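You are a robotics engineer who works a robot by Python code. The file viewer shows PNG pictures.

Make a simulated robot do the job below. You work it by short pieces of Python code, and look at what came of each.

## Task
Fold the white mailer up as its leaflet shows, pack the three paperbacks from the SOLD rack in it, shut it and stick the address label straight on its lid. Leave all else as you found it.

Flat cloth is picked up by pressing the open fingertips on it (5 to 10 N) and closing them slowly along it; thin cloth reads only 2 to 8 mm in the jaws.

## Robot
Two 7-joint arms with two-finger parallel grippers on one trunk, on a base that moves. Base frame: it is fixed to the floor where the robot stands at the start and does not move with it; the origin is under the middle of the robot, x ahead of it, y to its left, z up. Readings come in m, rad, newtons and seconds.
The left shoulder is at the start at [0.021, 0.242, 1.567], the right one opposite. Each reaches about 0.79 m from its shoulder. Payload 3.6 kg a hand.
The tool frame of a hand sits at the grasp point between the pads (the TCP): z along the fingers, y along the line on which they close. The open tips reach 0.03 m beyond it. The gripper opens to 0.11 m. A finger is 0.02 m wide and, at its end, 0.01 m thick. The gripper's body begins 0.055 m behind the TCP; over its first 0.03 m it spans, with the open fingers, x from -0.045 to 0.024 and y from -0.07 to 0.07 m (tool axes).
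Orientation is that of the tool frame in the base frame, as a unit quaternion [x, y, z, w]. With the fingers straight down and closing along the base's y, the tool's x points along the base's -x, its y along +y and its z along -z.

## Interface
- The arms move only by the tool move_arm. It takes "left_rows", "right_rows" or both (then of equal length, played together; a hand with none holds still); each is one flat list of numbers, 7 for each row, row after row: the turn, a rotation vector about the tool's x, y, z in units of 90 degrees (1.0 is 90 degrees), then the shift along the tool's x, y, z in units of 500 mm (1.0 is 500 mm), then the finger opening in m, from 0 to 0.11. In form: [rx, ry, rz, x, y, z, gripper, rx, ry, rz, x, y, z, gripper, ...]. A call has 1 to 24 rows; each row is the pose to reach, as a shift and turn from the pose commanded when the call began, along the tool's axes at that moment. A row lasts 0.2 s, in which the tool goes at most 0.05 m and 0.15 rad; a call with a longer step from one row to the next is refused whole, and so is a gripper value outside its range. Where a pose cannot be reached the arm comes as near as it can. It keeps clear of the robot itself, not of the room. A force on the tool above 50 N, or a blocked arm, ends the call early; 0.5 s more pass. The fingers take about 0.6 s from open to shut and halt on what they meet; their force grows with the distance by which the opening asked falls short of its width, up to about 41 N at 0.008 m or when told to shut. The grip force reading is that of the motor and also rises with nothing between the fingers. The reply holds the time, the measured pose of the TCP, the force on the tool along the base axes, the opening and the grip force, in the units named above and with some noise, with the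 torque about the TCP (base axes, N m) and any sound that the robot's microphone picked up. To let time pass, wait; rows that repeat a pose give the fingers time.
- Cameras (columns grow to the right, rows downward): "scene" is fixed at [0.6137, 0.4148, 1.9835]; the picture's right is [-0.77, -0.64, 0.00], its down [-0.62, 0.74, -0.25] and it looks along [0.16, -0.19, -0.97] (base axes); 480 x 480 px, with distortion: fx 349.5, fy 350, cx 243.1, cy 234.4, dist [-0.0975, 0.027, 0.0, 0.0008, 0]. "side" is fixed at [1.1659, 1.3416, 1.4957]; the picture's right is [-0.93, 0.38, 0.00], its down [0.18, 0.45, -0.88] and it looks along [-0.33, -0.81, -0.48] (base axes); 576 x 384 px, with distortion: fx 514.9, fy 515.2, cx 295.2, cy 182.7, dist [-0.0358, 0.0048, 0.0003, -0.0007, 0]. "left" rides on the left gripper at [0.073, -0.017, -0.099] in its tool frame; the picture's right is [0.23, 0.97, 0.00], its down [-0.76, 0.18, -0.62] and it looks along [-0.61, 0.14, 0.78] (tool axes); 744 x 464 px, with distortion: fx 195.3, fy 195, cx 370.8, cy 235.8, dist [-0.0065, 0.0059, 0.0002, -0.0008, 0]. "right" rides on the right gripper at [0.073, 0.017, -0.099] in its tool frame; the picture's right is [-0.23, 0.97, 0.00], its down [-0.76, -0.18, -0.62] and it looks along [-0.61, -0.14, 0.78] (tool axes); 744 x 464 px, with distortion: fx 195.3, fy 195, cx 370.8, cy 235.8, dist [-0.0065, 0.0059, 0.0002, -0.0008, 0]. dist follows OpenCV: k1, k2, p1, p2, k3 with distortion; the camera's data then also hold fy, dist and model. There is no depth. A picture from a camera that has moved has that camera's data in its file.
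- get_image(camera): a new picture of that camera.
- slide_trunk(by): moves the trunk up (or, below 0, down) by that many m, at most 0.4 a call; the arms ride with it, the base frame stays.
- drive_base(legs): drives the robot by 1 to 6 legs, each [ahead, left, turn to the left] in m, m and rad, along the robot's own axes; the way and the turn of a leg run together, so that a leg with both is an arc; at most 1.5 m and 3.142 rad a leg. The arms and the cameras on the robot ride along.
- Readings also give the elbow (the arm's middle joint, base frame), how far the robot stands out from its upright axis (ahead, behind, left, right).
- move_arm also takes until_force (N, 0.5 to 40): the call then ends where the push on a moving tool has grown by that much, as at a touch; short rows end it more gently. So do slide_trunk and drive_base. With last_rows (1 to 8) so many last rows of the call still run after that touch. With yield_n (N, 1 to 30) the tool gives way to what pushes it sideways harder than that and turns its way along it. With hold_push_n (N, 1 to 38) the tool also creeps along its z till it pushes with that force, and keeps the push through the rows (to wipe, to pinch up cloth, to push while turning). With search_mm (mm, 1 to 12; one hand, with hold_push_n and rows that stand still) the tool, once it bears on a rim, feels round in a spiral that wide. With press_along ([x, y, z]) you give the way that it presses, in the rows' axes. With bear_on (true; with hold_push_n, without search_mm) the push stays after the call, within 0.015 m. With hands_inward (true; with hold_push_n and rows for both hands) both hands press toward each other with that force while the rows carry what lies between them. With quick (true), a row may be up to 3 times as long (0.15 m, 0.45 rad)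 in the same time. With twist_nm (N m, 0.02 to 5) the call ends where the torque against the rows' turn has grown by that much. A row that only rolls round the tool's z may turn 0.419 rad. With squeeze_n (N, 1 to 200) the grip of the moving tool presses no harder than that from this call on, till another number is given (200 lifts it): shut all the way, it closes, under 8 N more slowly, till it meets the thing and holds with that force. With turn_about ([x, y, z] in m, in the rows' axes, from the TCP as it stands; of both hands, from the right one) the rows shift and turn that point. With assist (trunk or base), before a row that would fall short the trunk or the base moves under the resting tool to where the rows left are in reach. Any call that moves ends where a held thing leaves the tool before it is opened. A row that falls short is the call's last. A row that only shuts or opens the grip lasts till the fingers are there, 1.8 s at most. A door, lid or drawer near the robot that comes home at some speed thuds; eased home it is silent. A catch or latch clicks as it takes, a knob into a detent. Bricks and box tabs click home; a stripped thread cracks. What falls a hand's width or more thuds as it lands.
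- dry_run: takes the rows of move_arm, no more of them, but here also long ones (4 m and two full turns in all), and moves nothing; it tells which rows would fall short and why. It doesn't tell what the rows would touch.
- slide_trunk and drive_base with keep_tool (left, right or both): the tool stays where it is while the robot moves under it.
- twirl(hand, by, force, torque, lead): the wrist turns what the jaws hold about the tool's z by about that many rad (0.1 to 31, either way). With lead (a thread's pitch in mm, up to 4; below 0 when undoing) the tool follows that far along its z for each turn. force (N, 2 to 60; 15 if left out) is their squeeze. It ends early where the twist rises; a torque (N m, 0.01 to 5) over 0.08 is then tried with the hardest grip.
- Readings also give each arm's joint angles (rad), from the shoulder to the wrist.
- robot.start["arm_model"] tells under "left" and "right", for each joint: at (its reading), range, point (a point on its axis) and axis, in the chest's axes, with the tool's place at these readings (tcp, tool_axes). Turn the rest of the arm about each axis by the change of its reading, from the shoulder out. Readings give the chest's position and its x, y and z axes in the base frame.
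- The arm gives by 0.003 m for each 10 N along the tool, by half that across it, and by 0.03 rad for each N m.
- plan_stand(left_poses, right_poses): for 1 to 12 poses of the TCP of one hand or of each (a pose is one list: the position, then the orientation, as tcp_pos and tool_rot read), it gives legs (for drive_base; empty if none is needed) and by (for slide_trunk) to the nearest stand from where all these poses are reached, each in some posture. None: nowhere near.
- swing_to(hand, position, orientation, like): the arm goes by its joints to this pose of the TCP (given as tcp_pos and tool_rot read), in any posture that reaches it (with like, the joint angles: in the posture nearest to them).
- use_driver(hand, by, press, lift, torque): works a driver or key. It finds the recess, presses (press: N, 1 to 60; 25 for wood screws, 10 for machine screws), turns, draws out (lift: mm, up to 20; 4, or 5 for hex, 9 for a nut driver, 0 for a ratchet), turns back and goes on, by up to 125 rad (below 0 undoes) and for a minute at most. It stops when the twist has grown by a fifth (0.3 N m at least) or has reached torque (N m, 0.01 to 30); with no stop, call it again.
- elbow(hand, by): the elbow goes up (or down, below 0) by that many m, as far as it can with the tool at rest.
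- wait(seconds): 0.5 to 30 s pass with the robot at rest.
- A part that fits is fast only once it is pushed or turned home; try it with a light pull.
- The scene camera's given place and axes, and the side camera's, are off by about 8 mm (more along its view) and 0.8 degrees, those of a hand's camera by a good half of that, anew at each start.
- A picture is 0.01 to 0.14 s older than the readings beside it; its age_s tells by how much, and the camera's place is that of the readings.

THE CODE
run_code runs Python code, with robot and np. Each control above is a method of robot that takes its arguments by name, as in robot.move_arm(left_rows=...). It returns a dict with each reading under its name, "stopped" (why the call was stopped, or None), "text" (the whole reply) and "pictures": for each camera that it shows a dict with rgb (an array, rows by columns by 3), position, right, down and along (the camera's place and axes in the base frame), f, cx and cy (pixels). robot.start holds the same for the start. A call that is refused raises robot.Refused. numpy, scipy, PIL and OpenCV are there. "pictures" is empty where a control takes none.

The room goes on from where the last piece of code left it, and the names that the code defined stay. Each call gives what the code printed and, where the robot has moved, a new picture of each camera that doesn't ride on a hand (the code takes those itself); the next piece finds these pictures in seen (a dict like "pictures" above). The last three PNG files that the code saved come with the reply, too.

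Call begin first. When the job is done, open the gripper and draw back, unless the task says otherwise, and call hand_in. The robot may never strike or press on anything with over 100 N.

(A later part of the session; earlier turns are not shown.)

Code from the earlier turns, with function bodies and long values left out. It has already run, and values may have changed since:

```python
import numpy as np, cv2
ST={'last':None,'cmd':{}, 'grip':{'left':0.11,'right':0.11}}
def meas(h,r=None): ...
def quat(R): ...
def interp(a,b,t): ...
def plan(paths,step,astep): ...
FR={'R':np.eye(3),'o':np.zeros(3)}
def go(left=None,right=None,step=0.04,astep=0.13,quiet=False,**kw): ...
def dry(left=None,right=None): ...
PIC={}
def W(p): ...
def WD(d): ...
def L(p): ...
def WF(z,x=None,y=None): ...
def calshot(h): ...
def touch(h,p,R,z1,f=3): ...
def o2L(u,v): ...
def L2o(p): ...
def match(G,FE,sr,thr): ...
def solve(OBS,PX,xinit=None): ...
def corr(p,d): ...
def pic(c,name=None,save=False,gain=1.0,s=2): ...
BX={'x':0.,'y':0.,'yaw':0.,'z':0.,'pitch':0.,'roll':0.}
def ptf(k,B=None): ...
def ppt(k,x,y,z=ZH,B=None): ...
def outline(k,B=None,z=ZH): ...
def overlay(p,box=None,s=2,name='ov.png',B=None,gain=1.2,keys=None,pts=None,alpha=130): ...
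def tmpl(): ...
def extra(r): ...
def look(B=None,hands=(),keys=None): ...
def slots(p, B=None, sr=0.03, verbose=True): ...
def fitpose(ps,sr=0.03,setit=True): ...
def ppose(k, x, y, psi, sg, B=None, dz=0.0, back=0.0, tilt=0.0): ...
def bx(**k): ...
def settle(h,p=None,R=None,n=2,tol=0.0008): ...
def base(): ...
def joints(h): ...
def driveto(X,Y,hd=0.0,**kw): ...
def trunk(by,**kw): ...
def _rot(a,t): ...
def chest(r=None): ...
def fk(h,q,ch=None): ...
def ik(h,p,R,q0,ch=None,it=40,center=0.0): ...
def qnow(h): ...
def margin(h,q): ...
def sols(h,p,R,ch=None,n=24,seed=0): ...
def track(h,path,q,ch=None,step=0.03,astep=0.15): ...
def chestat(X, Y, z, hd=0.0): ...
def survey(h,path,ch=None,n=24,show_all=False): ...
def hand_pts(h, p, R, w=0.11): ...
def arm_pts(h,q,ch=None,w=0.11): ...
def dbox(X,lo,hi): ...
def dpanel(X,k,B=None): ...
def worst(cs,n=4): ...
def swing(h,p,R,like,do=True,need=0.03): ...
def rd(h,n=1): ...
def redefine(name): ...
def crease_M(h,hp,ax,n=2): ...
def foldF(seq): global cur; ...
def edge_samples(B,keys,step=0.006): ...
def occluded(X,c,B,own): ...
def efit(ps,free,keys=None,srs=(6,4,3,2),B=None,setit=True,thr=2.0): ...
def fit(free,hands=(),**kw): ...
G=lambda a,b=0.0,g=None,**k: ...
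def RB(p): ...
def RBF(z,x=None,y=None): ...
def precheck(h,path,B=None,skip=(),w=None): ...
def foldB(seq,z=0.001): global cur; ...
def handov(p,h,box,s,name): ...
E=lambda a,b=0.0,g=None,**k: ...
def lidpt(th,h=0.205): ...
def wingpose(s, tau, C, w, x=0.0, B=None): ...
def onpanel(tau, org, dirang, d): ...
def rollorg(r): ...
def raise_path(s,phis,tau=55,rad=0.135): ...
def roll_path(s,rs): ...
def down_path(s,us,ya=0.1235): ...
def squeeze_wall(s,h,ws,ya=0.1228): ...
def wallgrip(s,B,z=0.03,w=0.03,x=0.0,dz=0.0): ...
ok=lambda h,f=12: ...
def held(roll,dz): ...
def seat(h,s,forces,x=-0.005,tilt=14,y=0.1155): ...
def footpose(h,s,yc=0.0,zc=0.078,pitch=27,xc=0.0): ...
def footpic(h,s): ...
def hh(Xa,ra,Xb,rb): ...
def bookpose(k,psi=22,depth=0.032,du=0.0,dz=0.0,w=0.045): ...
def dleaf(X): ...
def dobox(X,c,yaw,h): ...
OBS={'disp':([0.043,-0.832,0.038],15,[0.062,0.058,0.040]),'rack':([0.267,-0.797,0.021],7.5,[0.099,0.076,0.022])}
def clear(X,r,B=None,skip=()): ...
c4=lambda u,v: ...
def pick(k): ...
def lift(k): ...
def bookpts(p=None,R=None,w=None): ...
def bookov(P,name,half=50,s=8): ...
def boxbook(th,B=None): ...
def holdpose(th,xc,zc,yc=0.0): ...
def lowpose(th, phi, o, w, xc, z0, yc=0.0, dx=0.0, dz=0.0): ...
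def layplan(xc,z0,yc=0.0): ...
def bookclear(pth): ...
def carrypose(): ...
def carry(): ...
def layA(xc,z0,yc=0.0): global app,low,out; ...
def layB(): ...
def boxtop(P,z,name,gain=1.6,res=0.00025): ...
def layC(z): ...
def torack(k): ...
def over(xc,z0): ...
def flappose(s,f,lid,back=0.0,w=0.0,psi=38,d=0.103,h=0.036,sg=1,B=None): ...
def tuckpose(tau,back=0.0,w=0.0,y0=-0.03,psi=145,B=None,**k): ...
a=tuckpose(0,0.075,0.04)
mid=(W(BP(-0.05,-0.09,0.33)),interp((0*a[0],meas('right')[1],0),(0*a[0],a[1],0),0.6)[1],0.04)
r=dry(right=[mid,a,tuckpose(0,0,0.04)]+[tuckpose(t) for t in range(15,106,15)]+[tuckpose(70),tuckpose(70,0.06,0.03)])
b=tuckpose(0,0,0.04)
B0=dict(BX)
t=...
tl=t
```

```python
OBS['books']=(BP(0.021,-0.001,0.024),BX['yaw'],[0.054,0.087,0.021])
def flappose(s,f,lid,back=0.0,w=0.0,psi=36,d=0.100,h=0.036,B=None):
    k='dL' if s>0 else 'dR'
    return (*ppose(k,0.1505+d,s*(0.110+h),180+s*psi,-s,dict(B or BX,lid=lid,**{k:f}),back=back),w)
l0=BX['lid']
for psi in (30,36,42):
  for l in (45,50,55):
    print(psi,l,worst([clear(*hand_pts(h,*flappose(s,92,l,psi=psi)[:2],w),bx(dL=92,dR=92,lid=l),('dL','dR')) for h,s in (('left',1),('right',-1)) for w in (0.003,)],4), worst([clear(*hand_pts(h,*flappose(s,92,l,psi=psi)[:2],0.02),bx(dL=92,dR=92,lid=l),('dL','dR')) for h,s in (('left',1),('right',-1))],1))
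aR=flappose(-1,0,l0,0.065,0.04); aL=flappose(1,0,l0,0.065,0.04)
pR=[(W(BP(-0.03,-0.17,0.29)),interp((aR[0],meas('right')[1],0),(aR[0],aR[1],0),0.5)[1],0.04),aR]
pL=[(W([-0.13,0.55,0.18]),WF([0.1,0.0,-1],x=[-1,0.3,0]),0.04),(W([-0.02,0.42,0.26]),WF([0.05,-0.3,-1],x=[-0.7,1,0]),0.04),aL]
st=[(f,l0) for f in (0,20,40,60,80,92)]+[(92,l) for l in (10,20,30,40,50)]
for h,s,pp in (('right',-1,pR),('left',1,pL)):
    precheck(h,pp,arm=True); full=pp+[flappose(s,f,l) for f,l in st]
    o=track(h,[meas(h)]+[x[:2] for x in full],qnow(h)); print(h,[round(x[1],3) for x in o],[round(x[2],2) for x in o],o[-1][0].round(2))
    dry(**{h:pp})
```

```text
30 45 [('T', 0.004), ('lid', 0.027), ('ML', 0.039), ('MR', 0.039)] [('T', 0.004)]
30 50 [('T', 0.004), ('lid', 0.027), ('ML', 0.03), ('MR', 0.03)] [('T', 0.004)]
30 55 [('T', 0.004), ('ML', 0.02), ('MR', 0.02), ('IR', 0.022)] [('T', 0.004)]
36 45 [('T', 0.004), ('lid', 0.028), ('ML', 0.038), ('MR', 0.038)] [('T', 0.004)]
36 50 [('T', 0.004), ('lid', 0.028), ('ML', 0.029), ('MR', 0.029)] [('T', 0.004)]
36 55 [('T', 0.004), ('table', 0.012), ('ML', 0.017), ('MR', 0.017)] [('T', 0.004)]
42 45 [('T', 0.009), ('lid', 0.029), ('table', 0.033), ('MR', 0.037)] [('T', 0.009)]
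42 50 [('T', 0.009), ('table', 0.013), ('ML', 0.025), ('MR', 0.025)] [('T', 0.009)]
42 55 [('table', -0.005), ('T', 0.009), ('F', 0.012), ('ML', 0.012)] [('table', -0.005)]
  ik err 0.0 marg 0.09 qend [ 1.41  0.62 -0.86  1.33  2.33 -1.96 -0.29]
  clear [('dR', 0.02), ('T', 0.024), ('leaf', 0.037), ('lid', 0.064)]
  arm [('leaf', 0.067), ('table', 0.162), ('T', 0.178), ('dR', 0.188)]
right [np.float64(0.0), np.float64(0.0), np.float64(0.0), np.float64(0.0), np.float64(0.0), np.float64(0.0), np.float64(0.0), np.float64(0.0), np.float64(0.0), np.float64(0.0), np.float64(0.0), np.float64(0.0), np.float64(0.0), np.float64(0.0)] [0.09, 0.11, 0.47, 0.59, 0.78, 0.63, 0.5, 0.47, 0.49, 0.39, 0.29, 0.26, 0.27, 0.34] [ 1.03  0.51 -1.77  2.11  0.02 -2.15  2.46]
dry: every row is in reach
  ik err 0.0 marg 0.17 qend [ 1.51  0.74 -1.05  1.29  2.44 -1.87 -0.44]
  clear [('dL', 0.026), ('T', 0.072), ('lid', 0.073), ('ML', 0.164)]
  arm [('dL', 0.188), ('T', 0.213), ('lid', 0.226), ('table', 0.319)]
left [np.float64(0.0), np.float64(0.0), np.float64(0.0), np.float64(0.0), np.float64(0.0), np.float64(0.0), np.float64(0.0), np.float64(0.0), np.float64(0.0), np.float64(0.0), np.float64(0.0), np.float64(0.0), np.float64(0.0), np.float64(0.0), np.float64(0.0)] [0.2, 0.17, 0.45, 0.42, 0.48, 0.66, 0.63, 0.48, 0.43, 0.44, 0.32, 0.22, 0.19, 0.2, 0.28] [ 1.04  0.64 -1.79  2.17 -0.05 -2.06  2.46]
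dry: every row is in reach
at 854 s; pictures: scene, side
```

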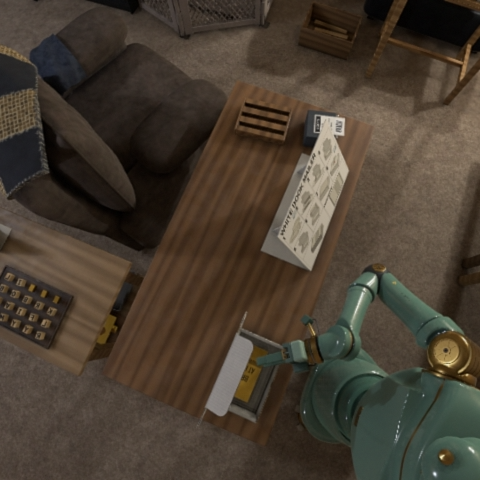

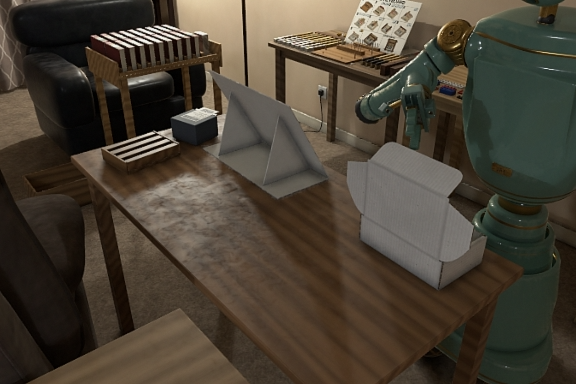

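```python
def flappose(s,f,lid,back=0.0,w=0.0,psi=38,d=0.102,h=0.044,B=None):
    k='dL' if s>0 else 'dR'
    return (*ppose(k,0.1505+d,s*(0.110+h),180+s*psi,-s,dict(B or BX,lid=lid,**{k:f}),back=back),w)
for l in (45,48,52): print(l,worst([clear(*hand_pts(h,*flappose(s,92,l)[:2],0.003),bx(dL=92,dR=92,lid=l),('dL','dR')) for h,s in (('left',1),('right',-1))],4))
aR=flappose(-1,0,l0,0.05,0.04); aL=flappose(1,0,l0,0.05,0.04); pR[-1]=aR; pL[-1]=aL
precheck('right',pR,arm=True); precheck('left',pL,arm=True)
go(right=pR,step=0.03); go(left=pL)
settle('right',aR[0],aR[1]); settle('left',aL[0],aL[1])
fit('x y yaw lid T dL dR',hands=('right','left')); look(hands=('left','right'))
```

```text
45 [('T', 0.013), ('ML', 0.034), ('MR', 0.034), ('IR', 0.035)]
48 [('T', 0.013), ('ML', 0.028), ('MR', 0.028), ('IR', 0.03)]
52 [('T', 0.013), ('table', 0.018), ('ML', 0.018), ('MR', 0.018)]
  ik err 0.0 marg 0.09 qend [ 1.36  0.63 -0.84  1.33  2.31 -1.93 -0.34]
  clear [('dR', 0.014), ('T', 0.024), ('leaf', 0.029), ('lid', 0.062)]
  arm [('leaf', 0.054), ('table', 0.162), ('T', 0.178), ('dR', 0.18)]
  ik err 0.0 marg 0.17 qend [ 1.47  0.74 -1.04  1.28  2.44 -1.83 -0.49]
  clear [('dL', 0.021), ('lid', 0.073), ('T', 0.074), ('ML', 0.154)]
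  arm [('dL', 0.18), ('T', 0.21), ('lid', 0.221), ('table', 0.319)]
right p [ 0.0602 -0.1084  0.2421] z [ 0.01  0.62 -0.79] x [-0.02 -0.79 -0.62] F [ 1.  -0.3  0.1] T [ 0.02 -0.01 -0.01] w 0.0403 gf 0.1
left p [0.0727 0.2951 0.2398] z [-0.02 -0.62 -0.79] x [ 0.02  0.79 -0.62] F [0.7 0.1 0.2] T [ 0.03 -0.01  0.02] w 0.0396 gf 0.0
right p [ 0.0595 -0.1086  0.2415] z [ 0.01  0.61 -0.79] x [-0.03 -0.79 -0.61] F [-0.3 -0.7  0.6] T [ 0.01 -0.01  0.01] w 0.0403 gf 0.1
left p [0.0712 0.298  0.2421] z [-0.02 -0.62 -0.79] x [ 0.02  0.79 -0.62] F [-0.5 -0.3  0.6] T [-0.05  0.02 -0.01] w 0.0396 gf 0.0
fit {'x': -0.0168, 'y': 0.0973, 'yaw': -2.0, 'lid': -0.1, 'T': 59.7, 'dL': 0.2, 'dR': -3.3} med px 0.46 n 608
at 864 s; pictures: scene, side, fx.png, left.png, right.png
```

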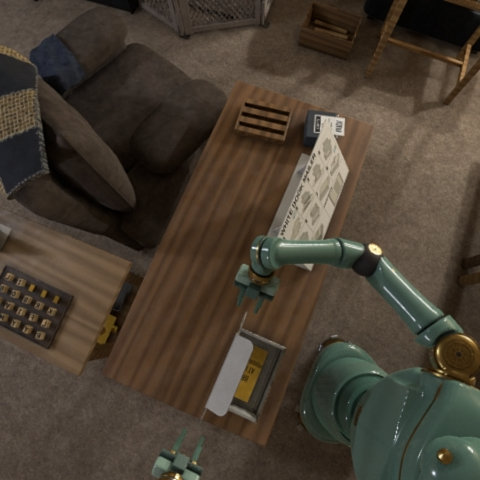

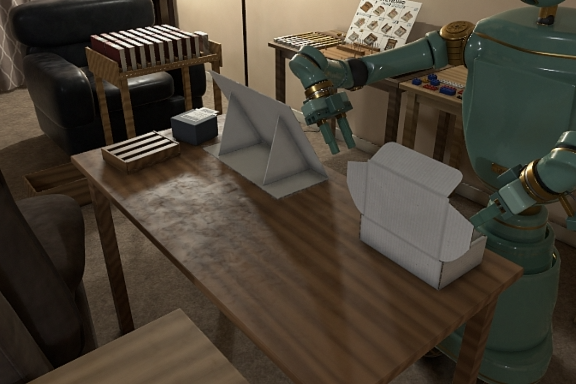

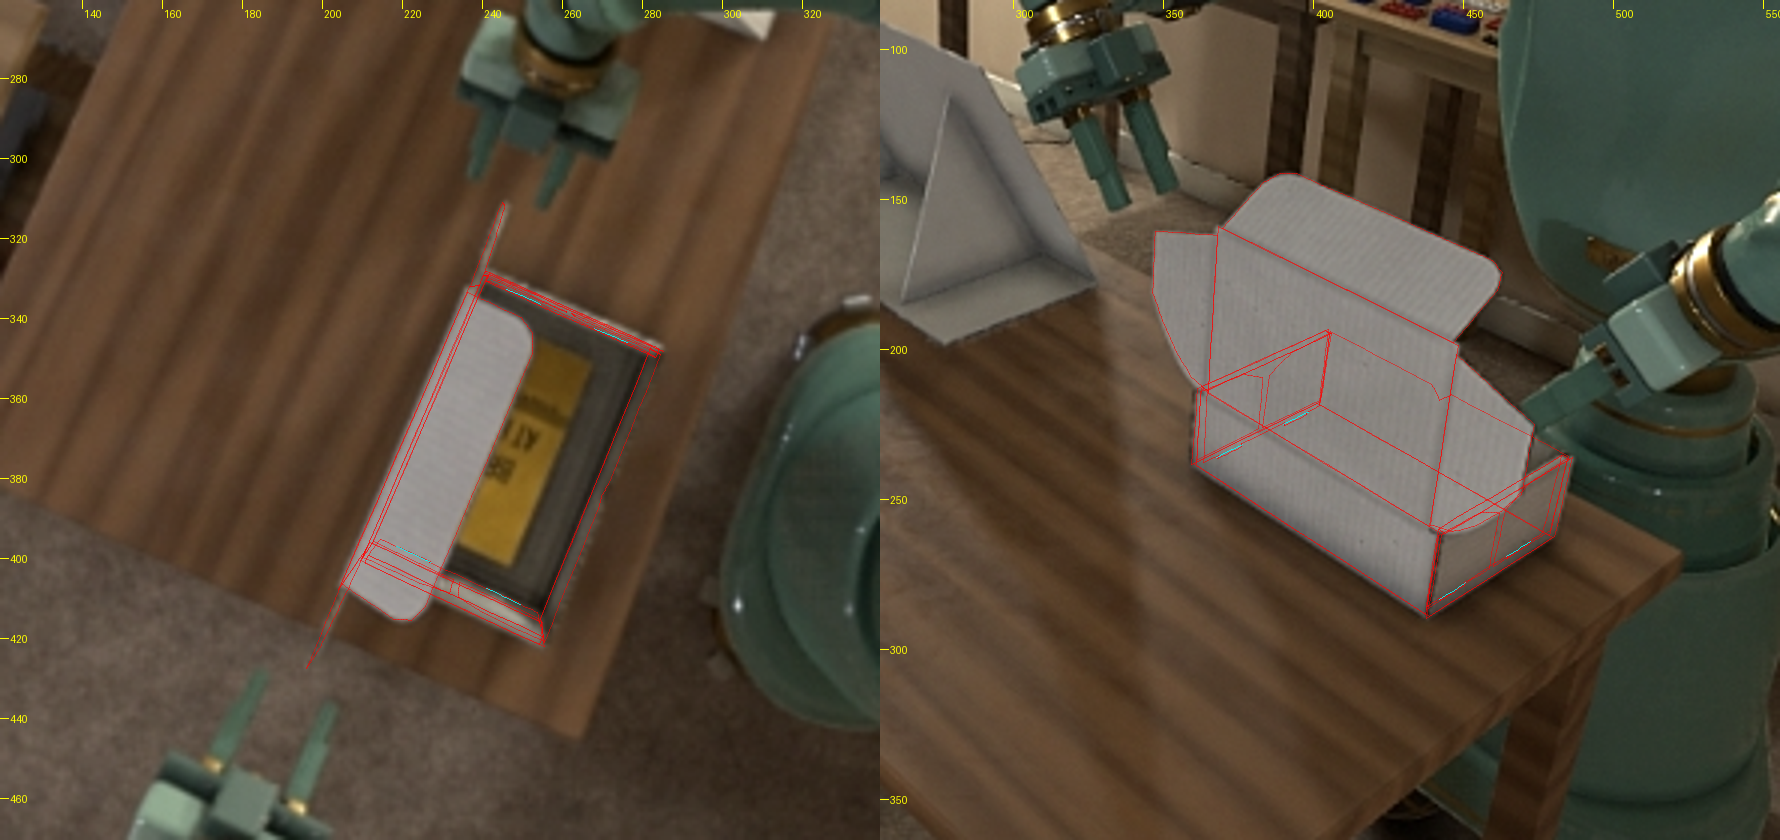

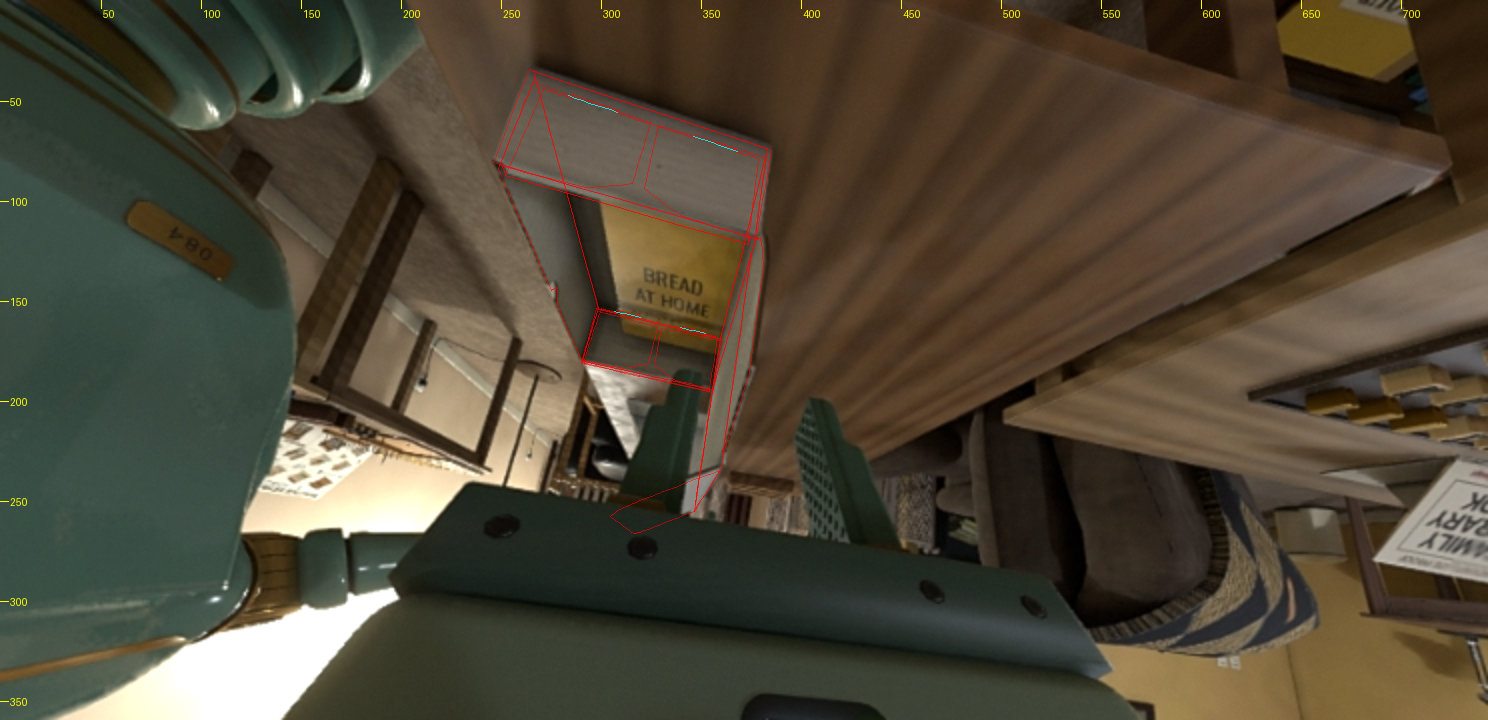

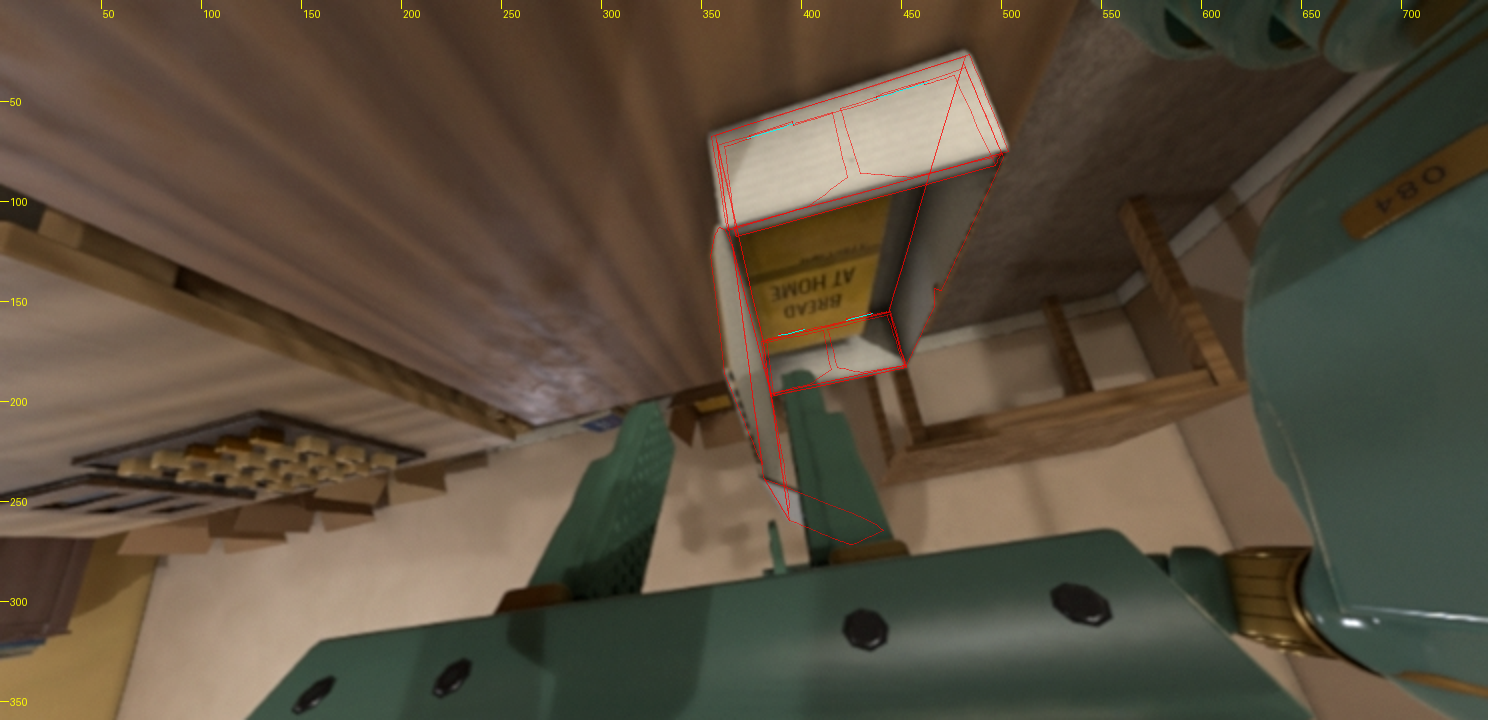

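```python
BX.update(x=-0.0163,yaw=-1.9,lid=0.2,dL=0.0,dR=-1.0); l0=BX['lid']; B0=dict(BX)
bR=flappose(-1,-1,l0,0,0.04); bL=flappose(1,0,l0,0,0.04)
st=[(f,l0) for f in (0,20,40,60,80,92)]+[(92,l) for l in (10,20,30,40,50)]
r=dry(left=[flappose(1,f,l) for f,l in st],right=[flappose(-1,f,l) for f,l in st])
if 'every row' in r['text']:
    go(left=[bL],right=[bR],step=0.012,until_force=3)
    if ST['ok']:
        settle('right',bR[0],bR[1]); settle('left',bL[0],bL[1])
        go(left=[(None,None,0.0)]*5,right=[(None,None,0.0)]*5,squeeze_n=28)
        for f0,f1 in ((0,45),(45,92)):
            fs=np.linspace(f0,f1,9)[1:]
            go(left=[flappose(1,f,l0) for f in fs],right=[flappose(-1,f,l0) for f in fs],step=0.02,astep=0.11)
            if not ST['ok']: break
        BX.update(dL=92,dR=92); fit('x y yaw lid dL dR',hands=('right','left'),setit=False); look(hands=('left','right'))
```

```text
dry: every row is in reach
left p [0.0675 0.2681 0.2048] z [-0.03 -0.62 -0.79] x [ 0.02  0.79 -0.62] F [-0.3 -0.6 -0.6] T [-0.   -0.01  0.  ] w 0.0396 gf 0.0
right p [ 0.0614 -0.0767  0.2028] z [-0.    0.62 -0.79] x [-0.03 -0.79 -0.62] F [0.3 0.  0.6] T [-0.02 -0.03  0.02] w 0.0403 gf 0.2
right p [ 0.0577 -0.078   0.2037] z [-0.01  0.62 -0.78] x [-0.02 -0.78 -0.62] F [ 0.5 -0.1 -0.1] T [-0.01  0.06 -0.03] w 0.0403 gf 0.1
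left p [0.0695 0.2665 0.203 ] z [-0.04 -0.61 -0.79] x [ 0.01  0.79 -0.61] F [-0.4  0.4 -0.1] T [0.   0.01 0.02] w 0.0396 gf 0.1
left p [0.071  0.2658 0.2013] z [-0.04 -0.61 -0.79] x [ 0.01  0.79 -0.61] F [-0.7 -1.  -0.1] T [-0.   -0.01 -0.04] w 0.0022 gf 24.9
right p [ 0.0579 -0.0785  0.2037] z [-0.01  0.62 -0.79] x [-0.02 -0.79 -0.62] F [0.9 1.  1.6] T [ 0.01 -0.03 -0.09] w 0.0017 gf 25.6
left p [0.0258 0.2508 0.2024] z [ 0.41 -0.46 -0.79] x [-0.54  0.58 -0.61] F [ 1.   0.4 -0.7] T [-0.1  -0.04 -0.06] w 0.0022 gf 24.9
right p [ 0.0136 -0.0591  0.2049] z [ 0.43  0.43 -0.79] x [-0.58 -0.54 -0.61] F [0.1 1.2 1.2] T [-0.04 -0.04  0.16] w 0.0022 gf 26.1
left p [0.0049 0.2047 0.2041] z [ 0.6  0.  -0.8] x [-0.8  0.  -0.6] F [ 0.   0.  -0.8] T [-0.05  0.2  -0.11] w 0.0019 gf 25.0
right p [-0.0025 -0.0108  0.2053] z [ 0.6  -0.04 -0.8 ] x [-0.8   0.05 -0.6 ] F [-1.6  0.7  1.3] T [-0.03 -0.07  0.12] w 0.0022 gf 25.8
fit {'x': -0.0182, 'y': 0.0971, 'yaw': -1.9, 'lid': -0.5, 'dL': 91.3, 'dR': 92.3} med px 0.28 n 337
at 877 s; pictures: scene, side, fx.png, left.png, right.png
```

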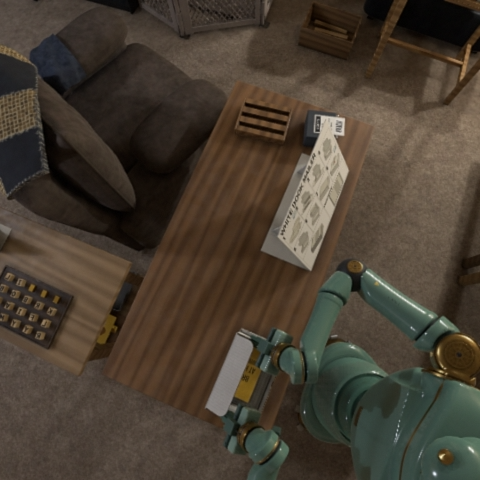

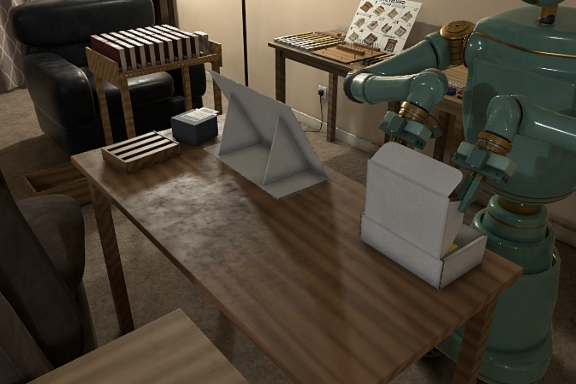

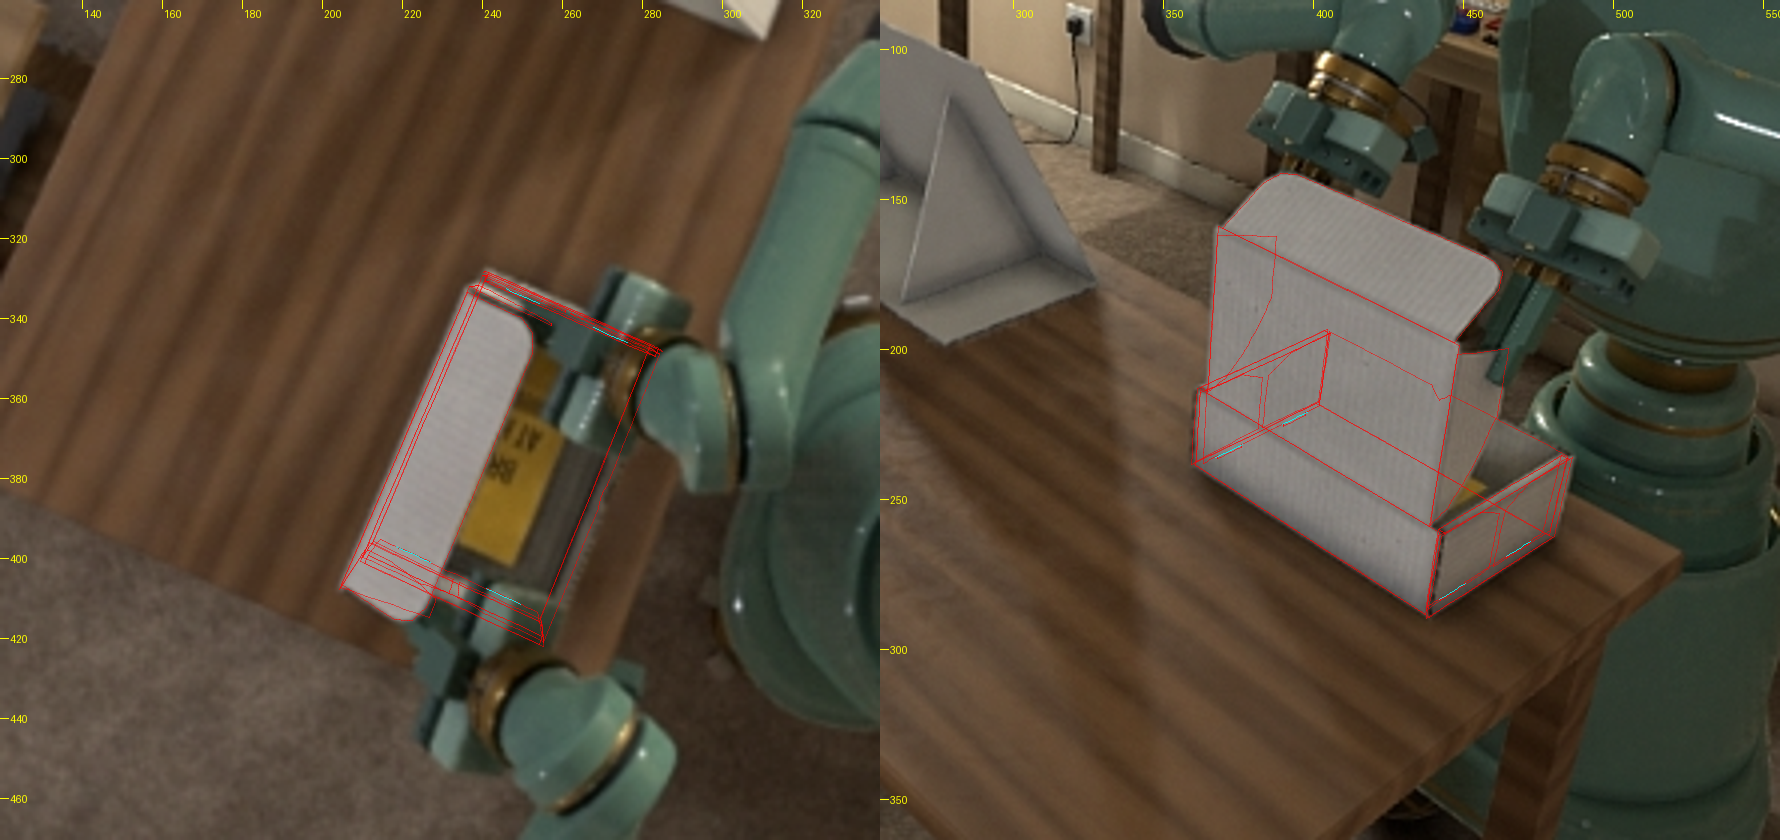

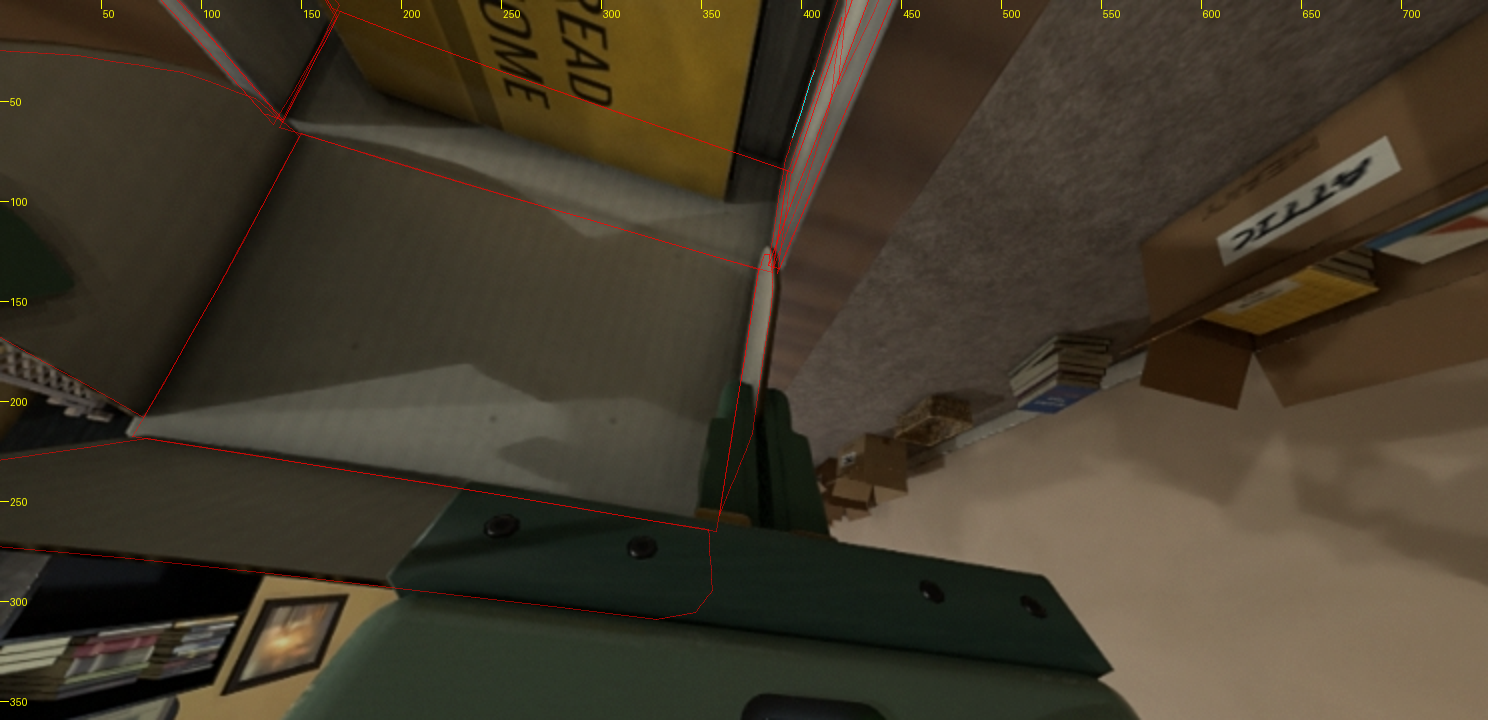

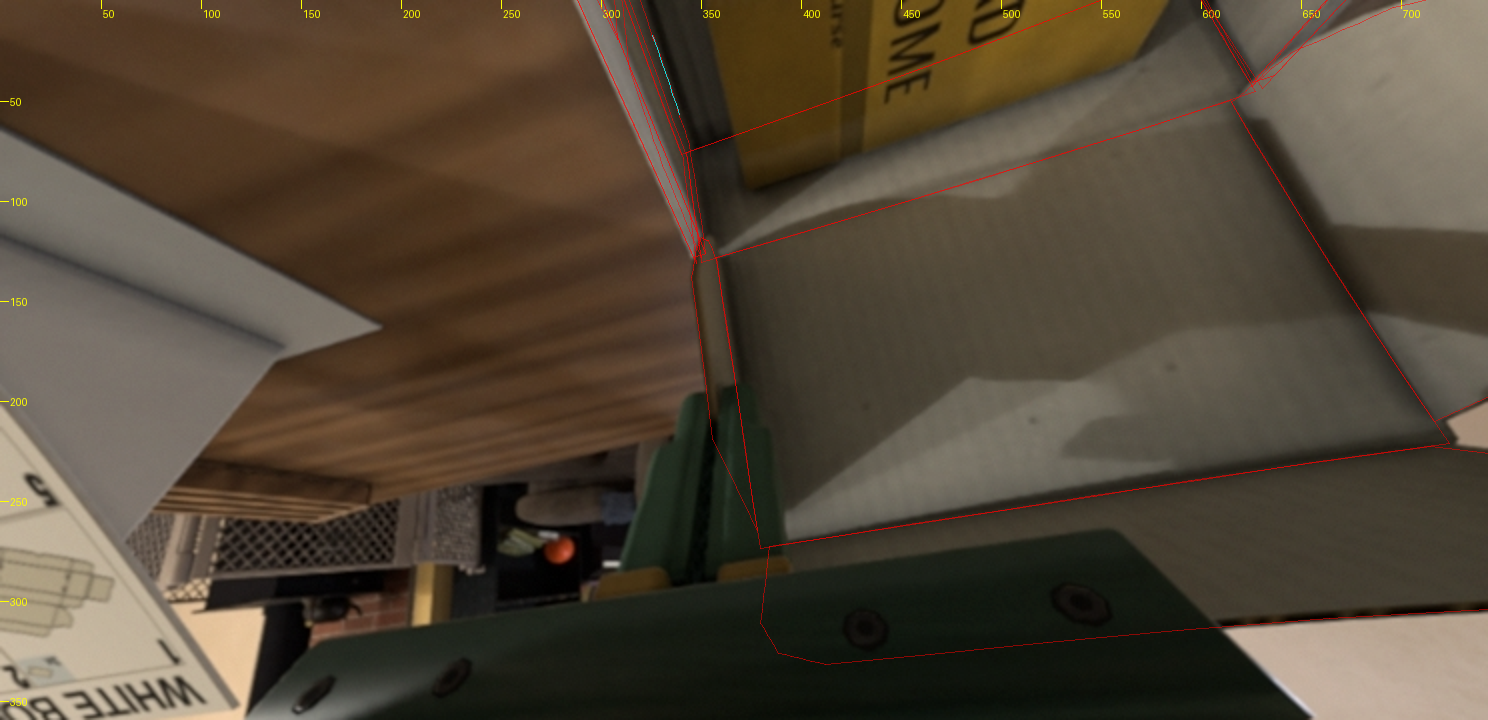

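```python
for la,lb in ((l0,16),(16,28),(28,38),(38,50)):
    ls=np.linspace(la,lb,7)[1:]
    go(left=[flappose(1,92,l) for l in ls],right=[flappose(-1,92,l) for l in ls],step=0.02,astep=0.11)
    Fm=max(np.linalg.norm(ST['last'][h+'_force']) for h in ('left','right'))
    if not ST['ok'] or Fm>9: break
print(lb); B0=dict(BX); BX.update(lid=lb); fit('x y yaw lid',hands=('right','left'),srs=(8,6,4,3,2)); look(hands=('left','right'))
```

```text
left p [-0.0276  0.2049  0.1845] z [ 0.79 -0.   -0.61] x [-0.61 -0.   -0.79] F [-0.6 -0.5  1.4] T [ 0.04 -0.07 -0.06] w 0.002 gf 24.1
right p [-0.0355 -0.0094  0.1836] z [ 0.79 -0.04 -0.61] x [-0.61  0.04 -0.79] F [-1.4 -0.9  2.5] T [0.04 0.01 0.09] w 0.0019 gf 25.4
left p [-0.0464  0.2044  0.1616] z [ 0.9  -0.01 -0.43] x [-0.43 -0.01 -0.9 ] F [1.9 0.3 3.7] T [ 0.06  0.03 -0.01] w 0.002 gf 24.7
right p [-0.0556 -0.0097  0.1622] z [ 0.9  -0.04 -0.43] x [-0.42  0.04 -0.91] F [-0.1  0.3  0.3] T [-0.1  -0.3   0.06] w 0.0019 gf 25.7
left p [-0.0602  0.2063  0.1437] z [ 0.96 -0.01 -0.26] x [-0.26 -0.01 -0.96] F [ 1.6 -2.   2.9] T [ 0.02 -0.17 -0.16] w 0.002 gf 24.7
right p [-0.0679 -0.0081  0.1399] z [ 0.96 -0.05 -0.26] x [-0.26  0.04 -0.96] F [0.8 1.2 0.3] T [ 0.03 -0.19  0.16] w 0.0021 gf 25.9
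left p [-0.0711  0.2063  0.1137] z [ 1.   -0.01 -0.06] x [-0.06 -0.02 -1.  ] F [1.2 0.9 6.1] T [ 0.01 -0.18  0.03] w 0.002 gf 24.6
right p [-0.0776 -0.0097  0.1138] z [ 1.   -0.05 -0.06] x [-0.06  0.03 -1.  ] F [-0.1 -0.9 -1.6] T [ 0.05 -0.25  0.05] w 0.0021 gf 25.2
50
fit {'x': -0.0145, 'y': 0.0973, 'yaw': -1.5, 'lid': 49.6} med px 0.43 n 234
at 884 s; pictures: scene, side, fx.png, left.png, right.png
```

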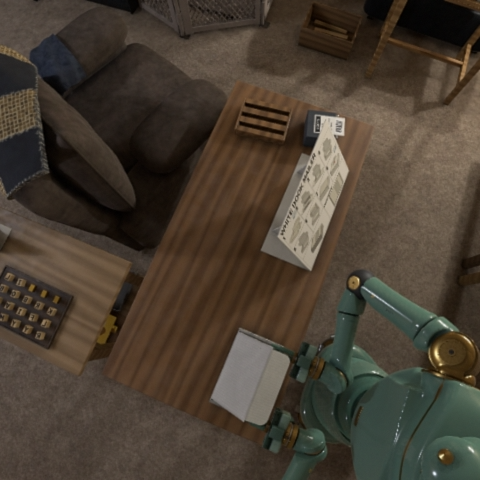

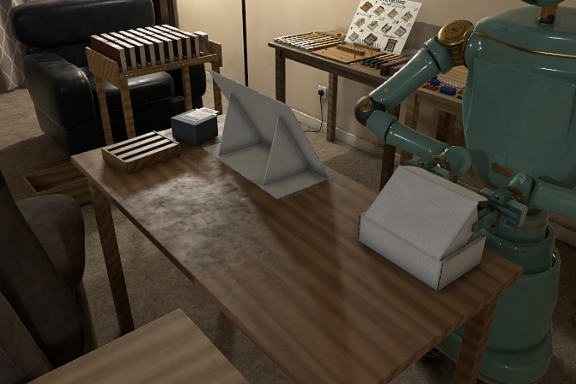

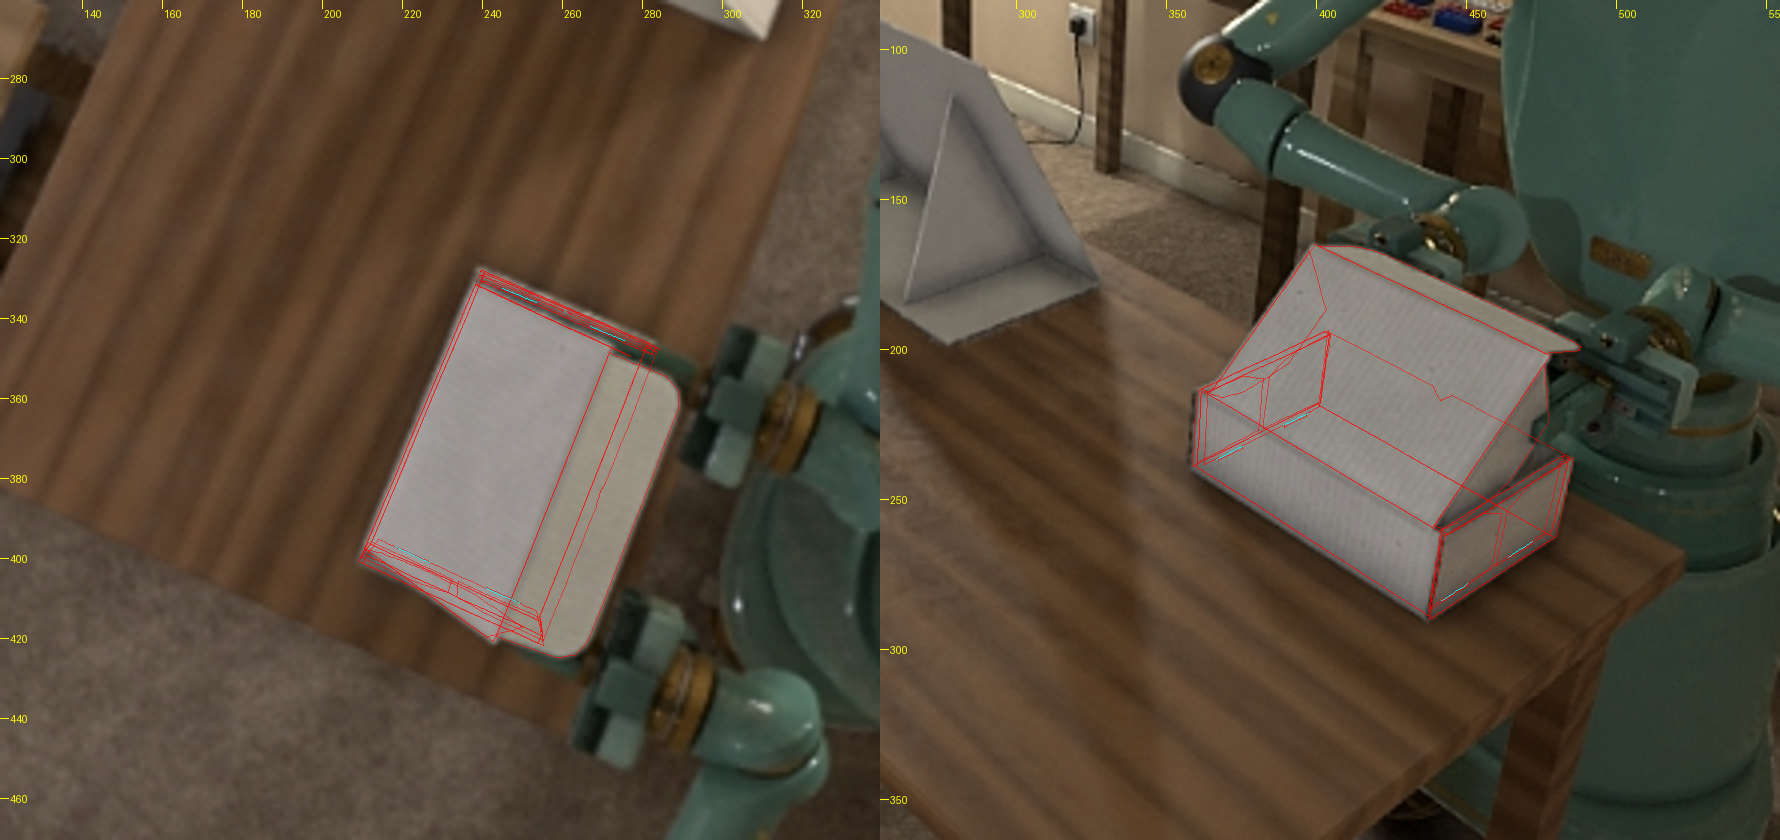

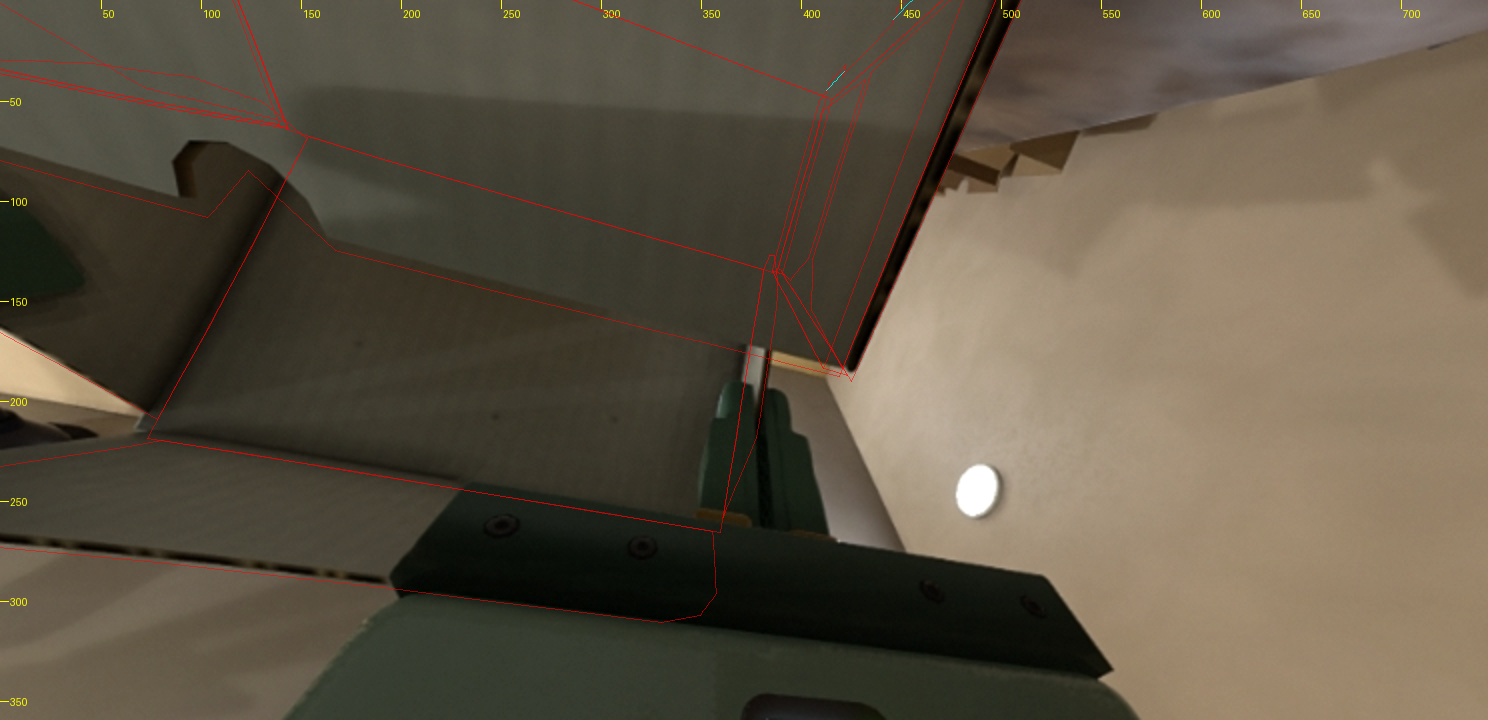

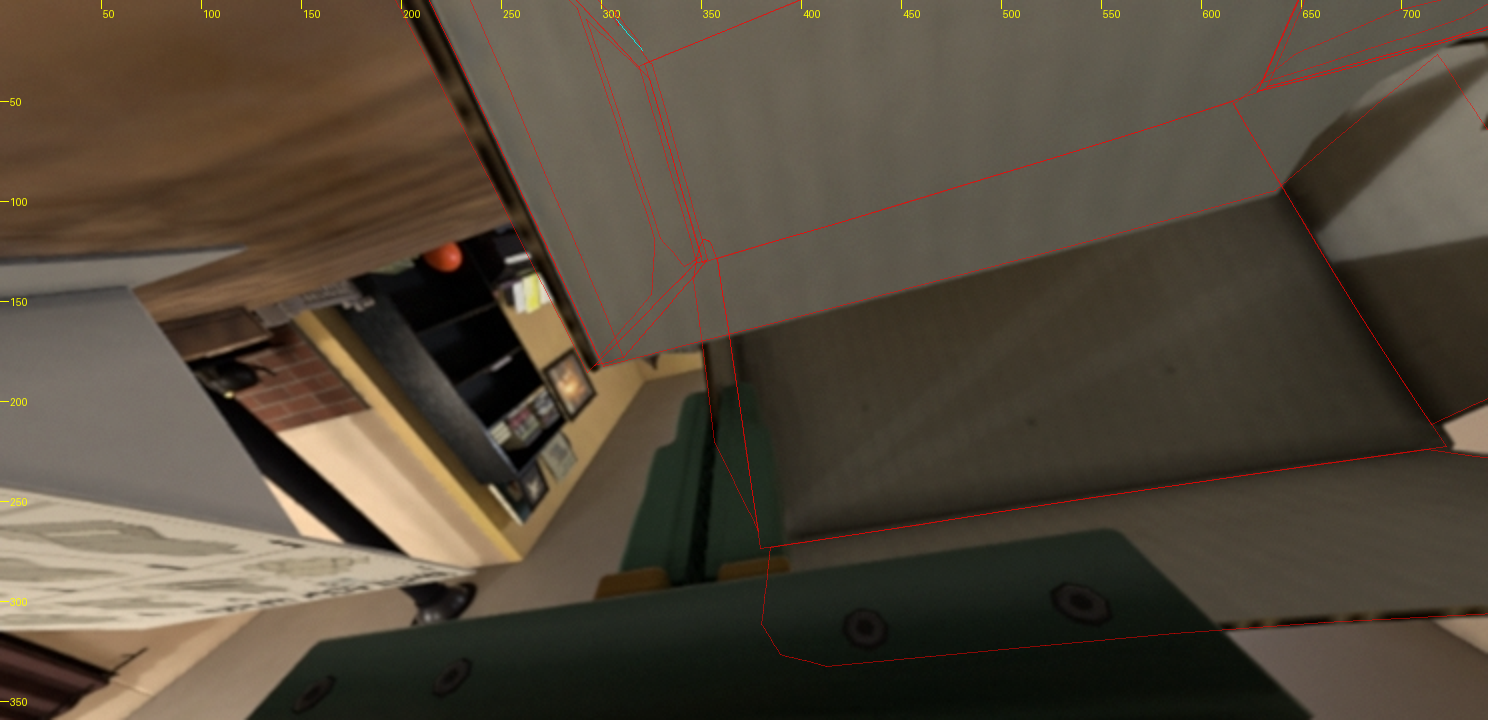

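```python
BX.update(x=-0.0152,dL=90,dR=90)
Rv=BF([0,-0.12,-1],x=[-1,0.5,0])
def lidtip(l,d=0.112,y=0.035,up=0.0,R=None):
    R=Rv if R is None else R; B=bx(lid=l); Rl_,_=ptf('lid',B); n=-(FR['R']@Rl_[:,2])
    c=W(ppt('lid',0.1505+d,y,0.0,B))
    cs=[R@np.array([a,b,0]) for a in (-.009,.009) for b in (-.009,.009)]; k=min(cs,key=lambda v:v@n)
    return (c-k-0.03*R[:,2]+np.array([0,0,up]),R,0.0)
pL0,RL0=ST['cmd']['left']
pth=[(pL0-0.036*RL0[:,2],RL0,0.022),(pL0-0.036*RL0[:,2]+WD([0,0.085,0.01]),RL0,0.022),(W(BP(-0.06,0.19,0.20)),BF([0.6,-0.05,-1],x=[-1,0.1,0]),0.0),(W(BP(-0.02,0.10,0.235)),Rv,0.0),lidtip(50,up=0.04),lidtip(50,up=0.008)]
precheck('left',pth,arm=True,skip=('dL',)); Xr,rr=arm_pts('right',qnow('right'),w=0.003)
print(min(hh(*hand_pts('left',p,R_,0.02),Xr,rr) for p,R_,g in plan({'left':pth+[lidtip(66)]},0.02,0.1)['left'])); dry(left=pth+[lidtip(66)])
```

```text
ik err 0.031 marg 0.03 qend [ 1.62  0.41 -1.4   1.6   2.12 -1.92  1.34]
  clear [('lid', 0.007), ('T', 0.021), ('ML', 0.025), ('SL', 0.026)]
  arm [('T', 0.106), ('table', 0.119), ('F', 0.13), ('SL', 0.131)]
(0.075, 29, 57)
dry: left hand would fall short: row 3, 4, 5 (row 3: joint 4 at its end (1 is at the shoulder); short by 0.064 m and 0.75 rad; another posture of the arm reaches the last pose; with assist the robot looks for a place from which the rows are in reach)
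at 884 s; pictures: scene, side
```

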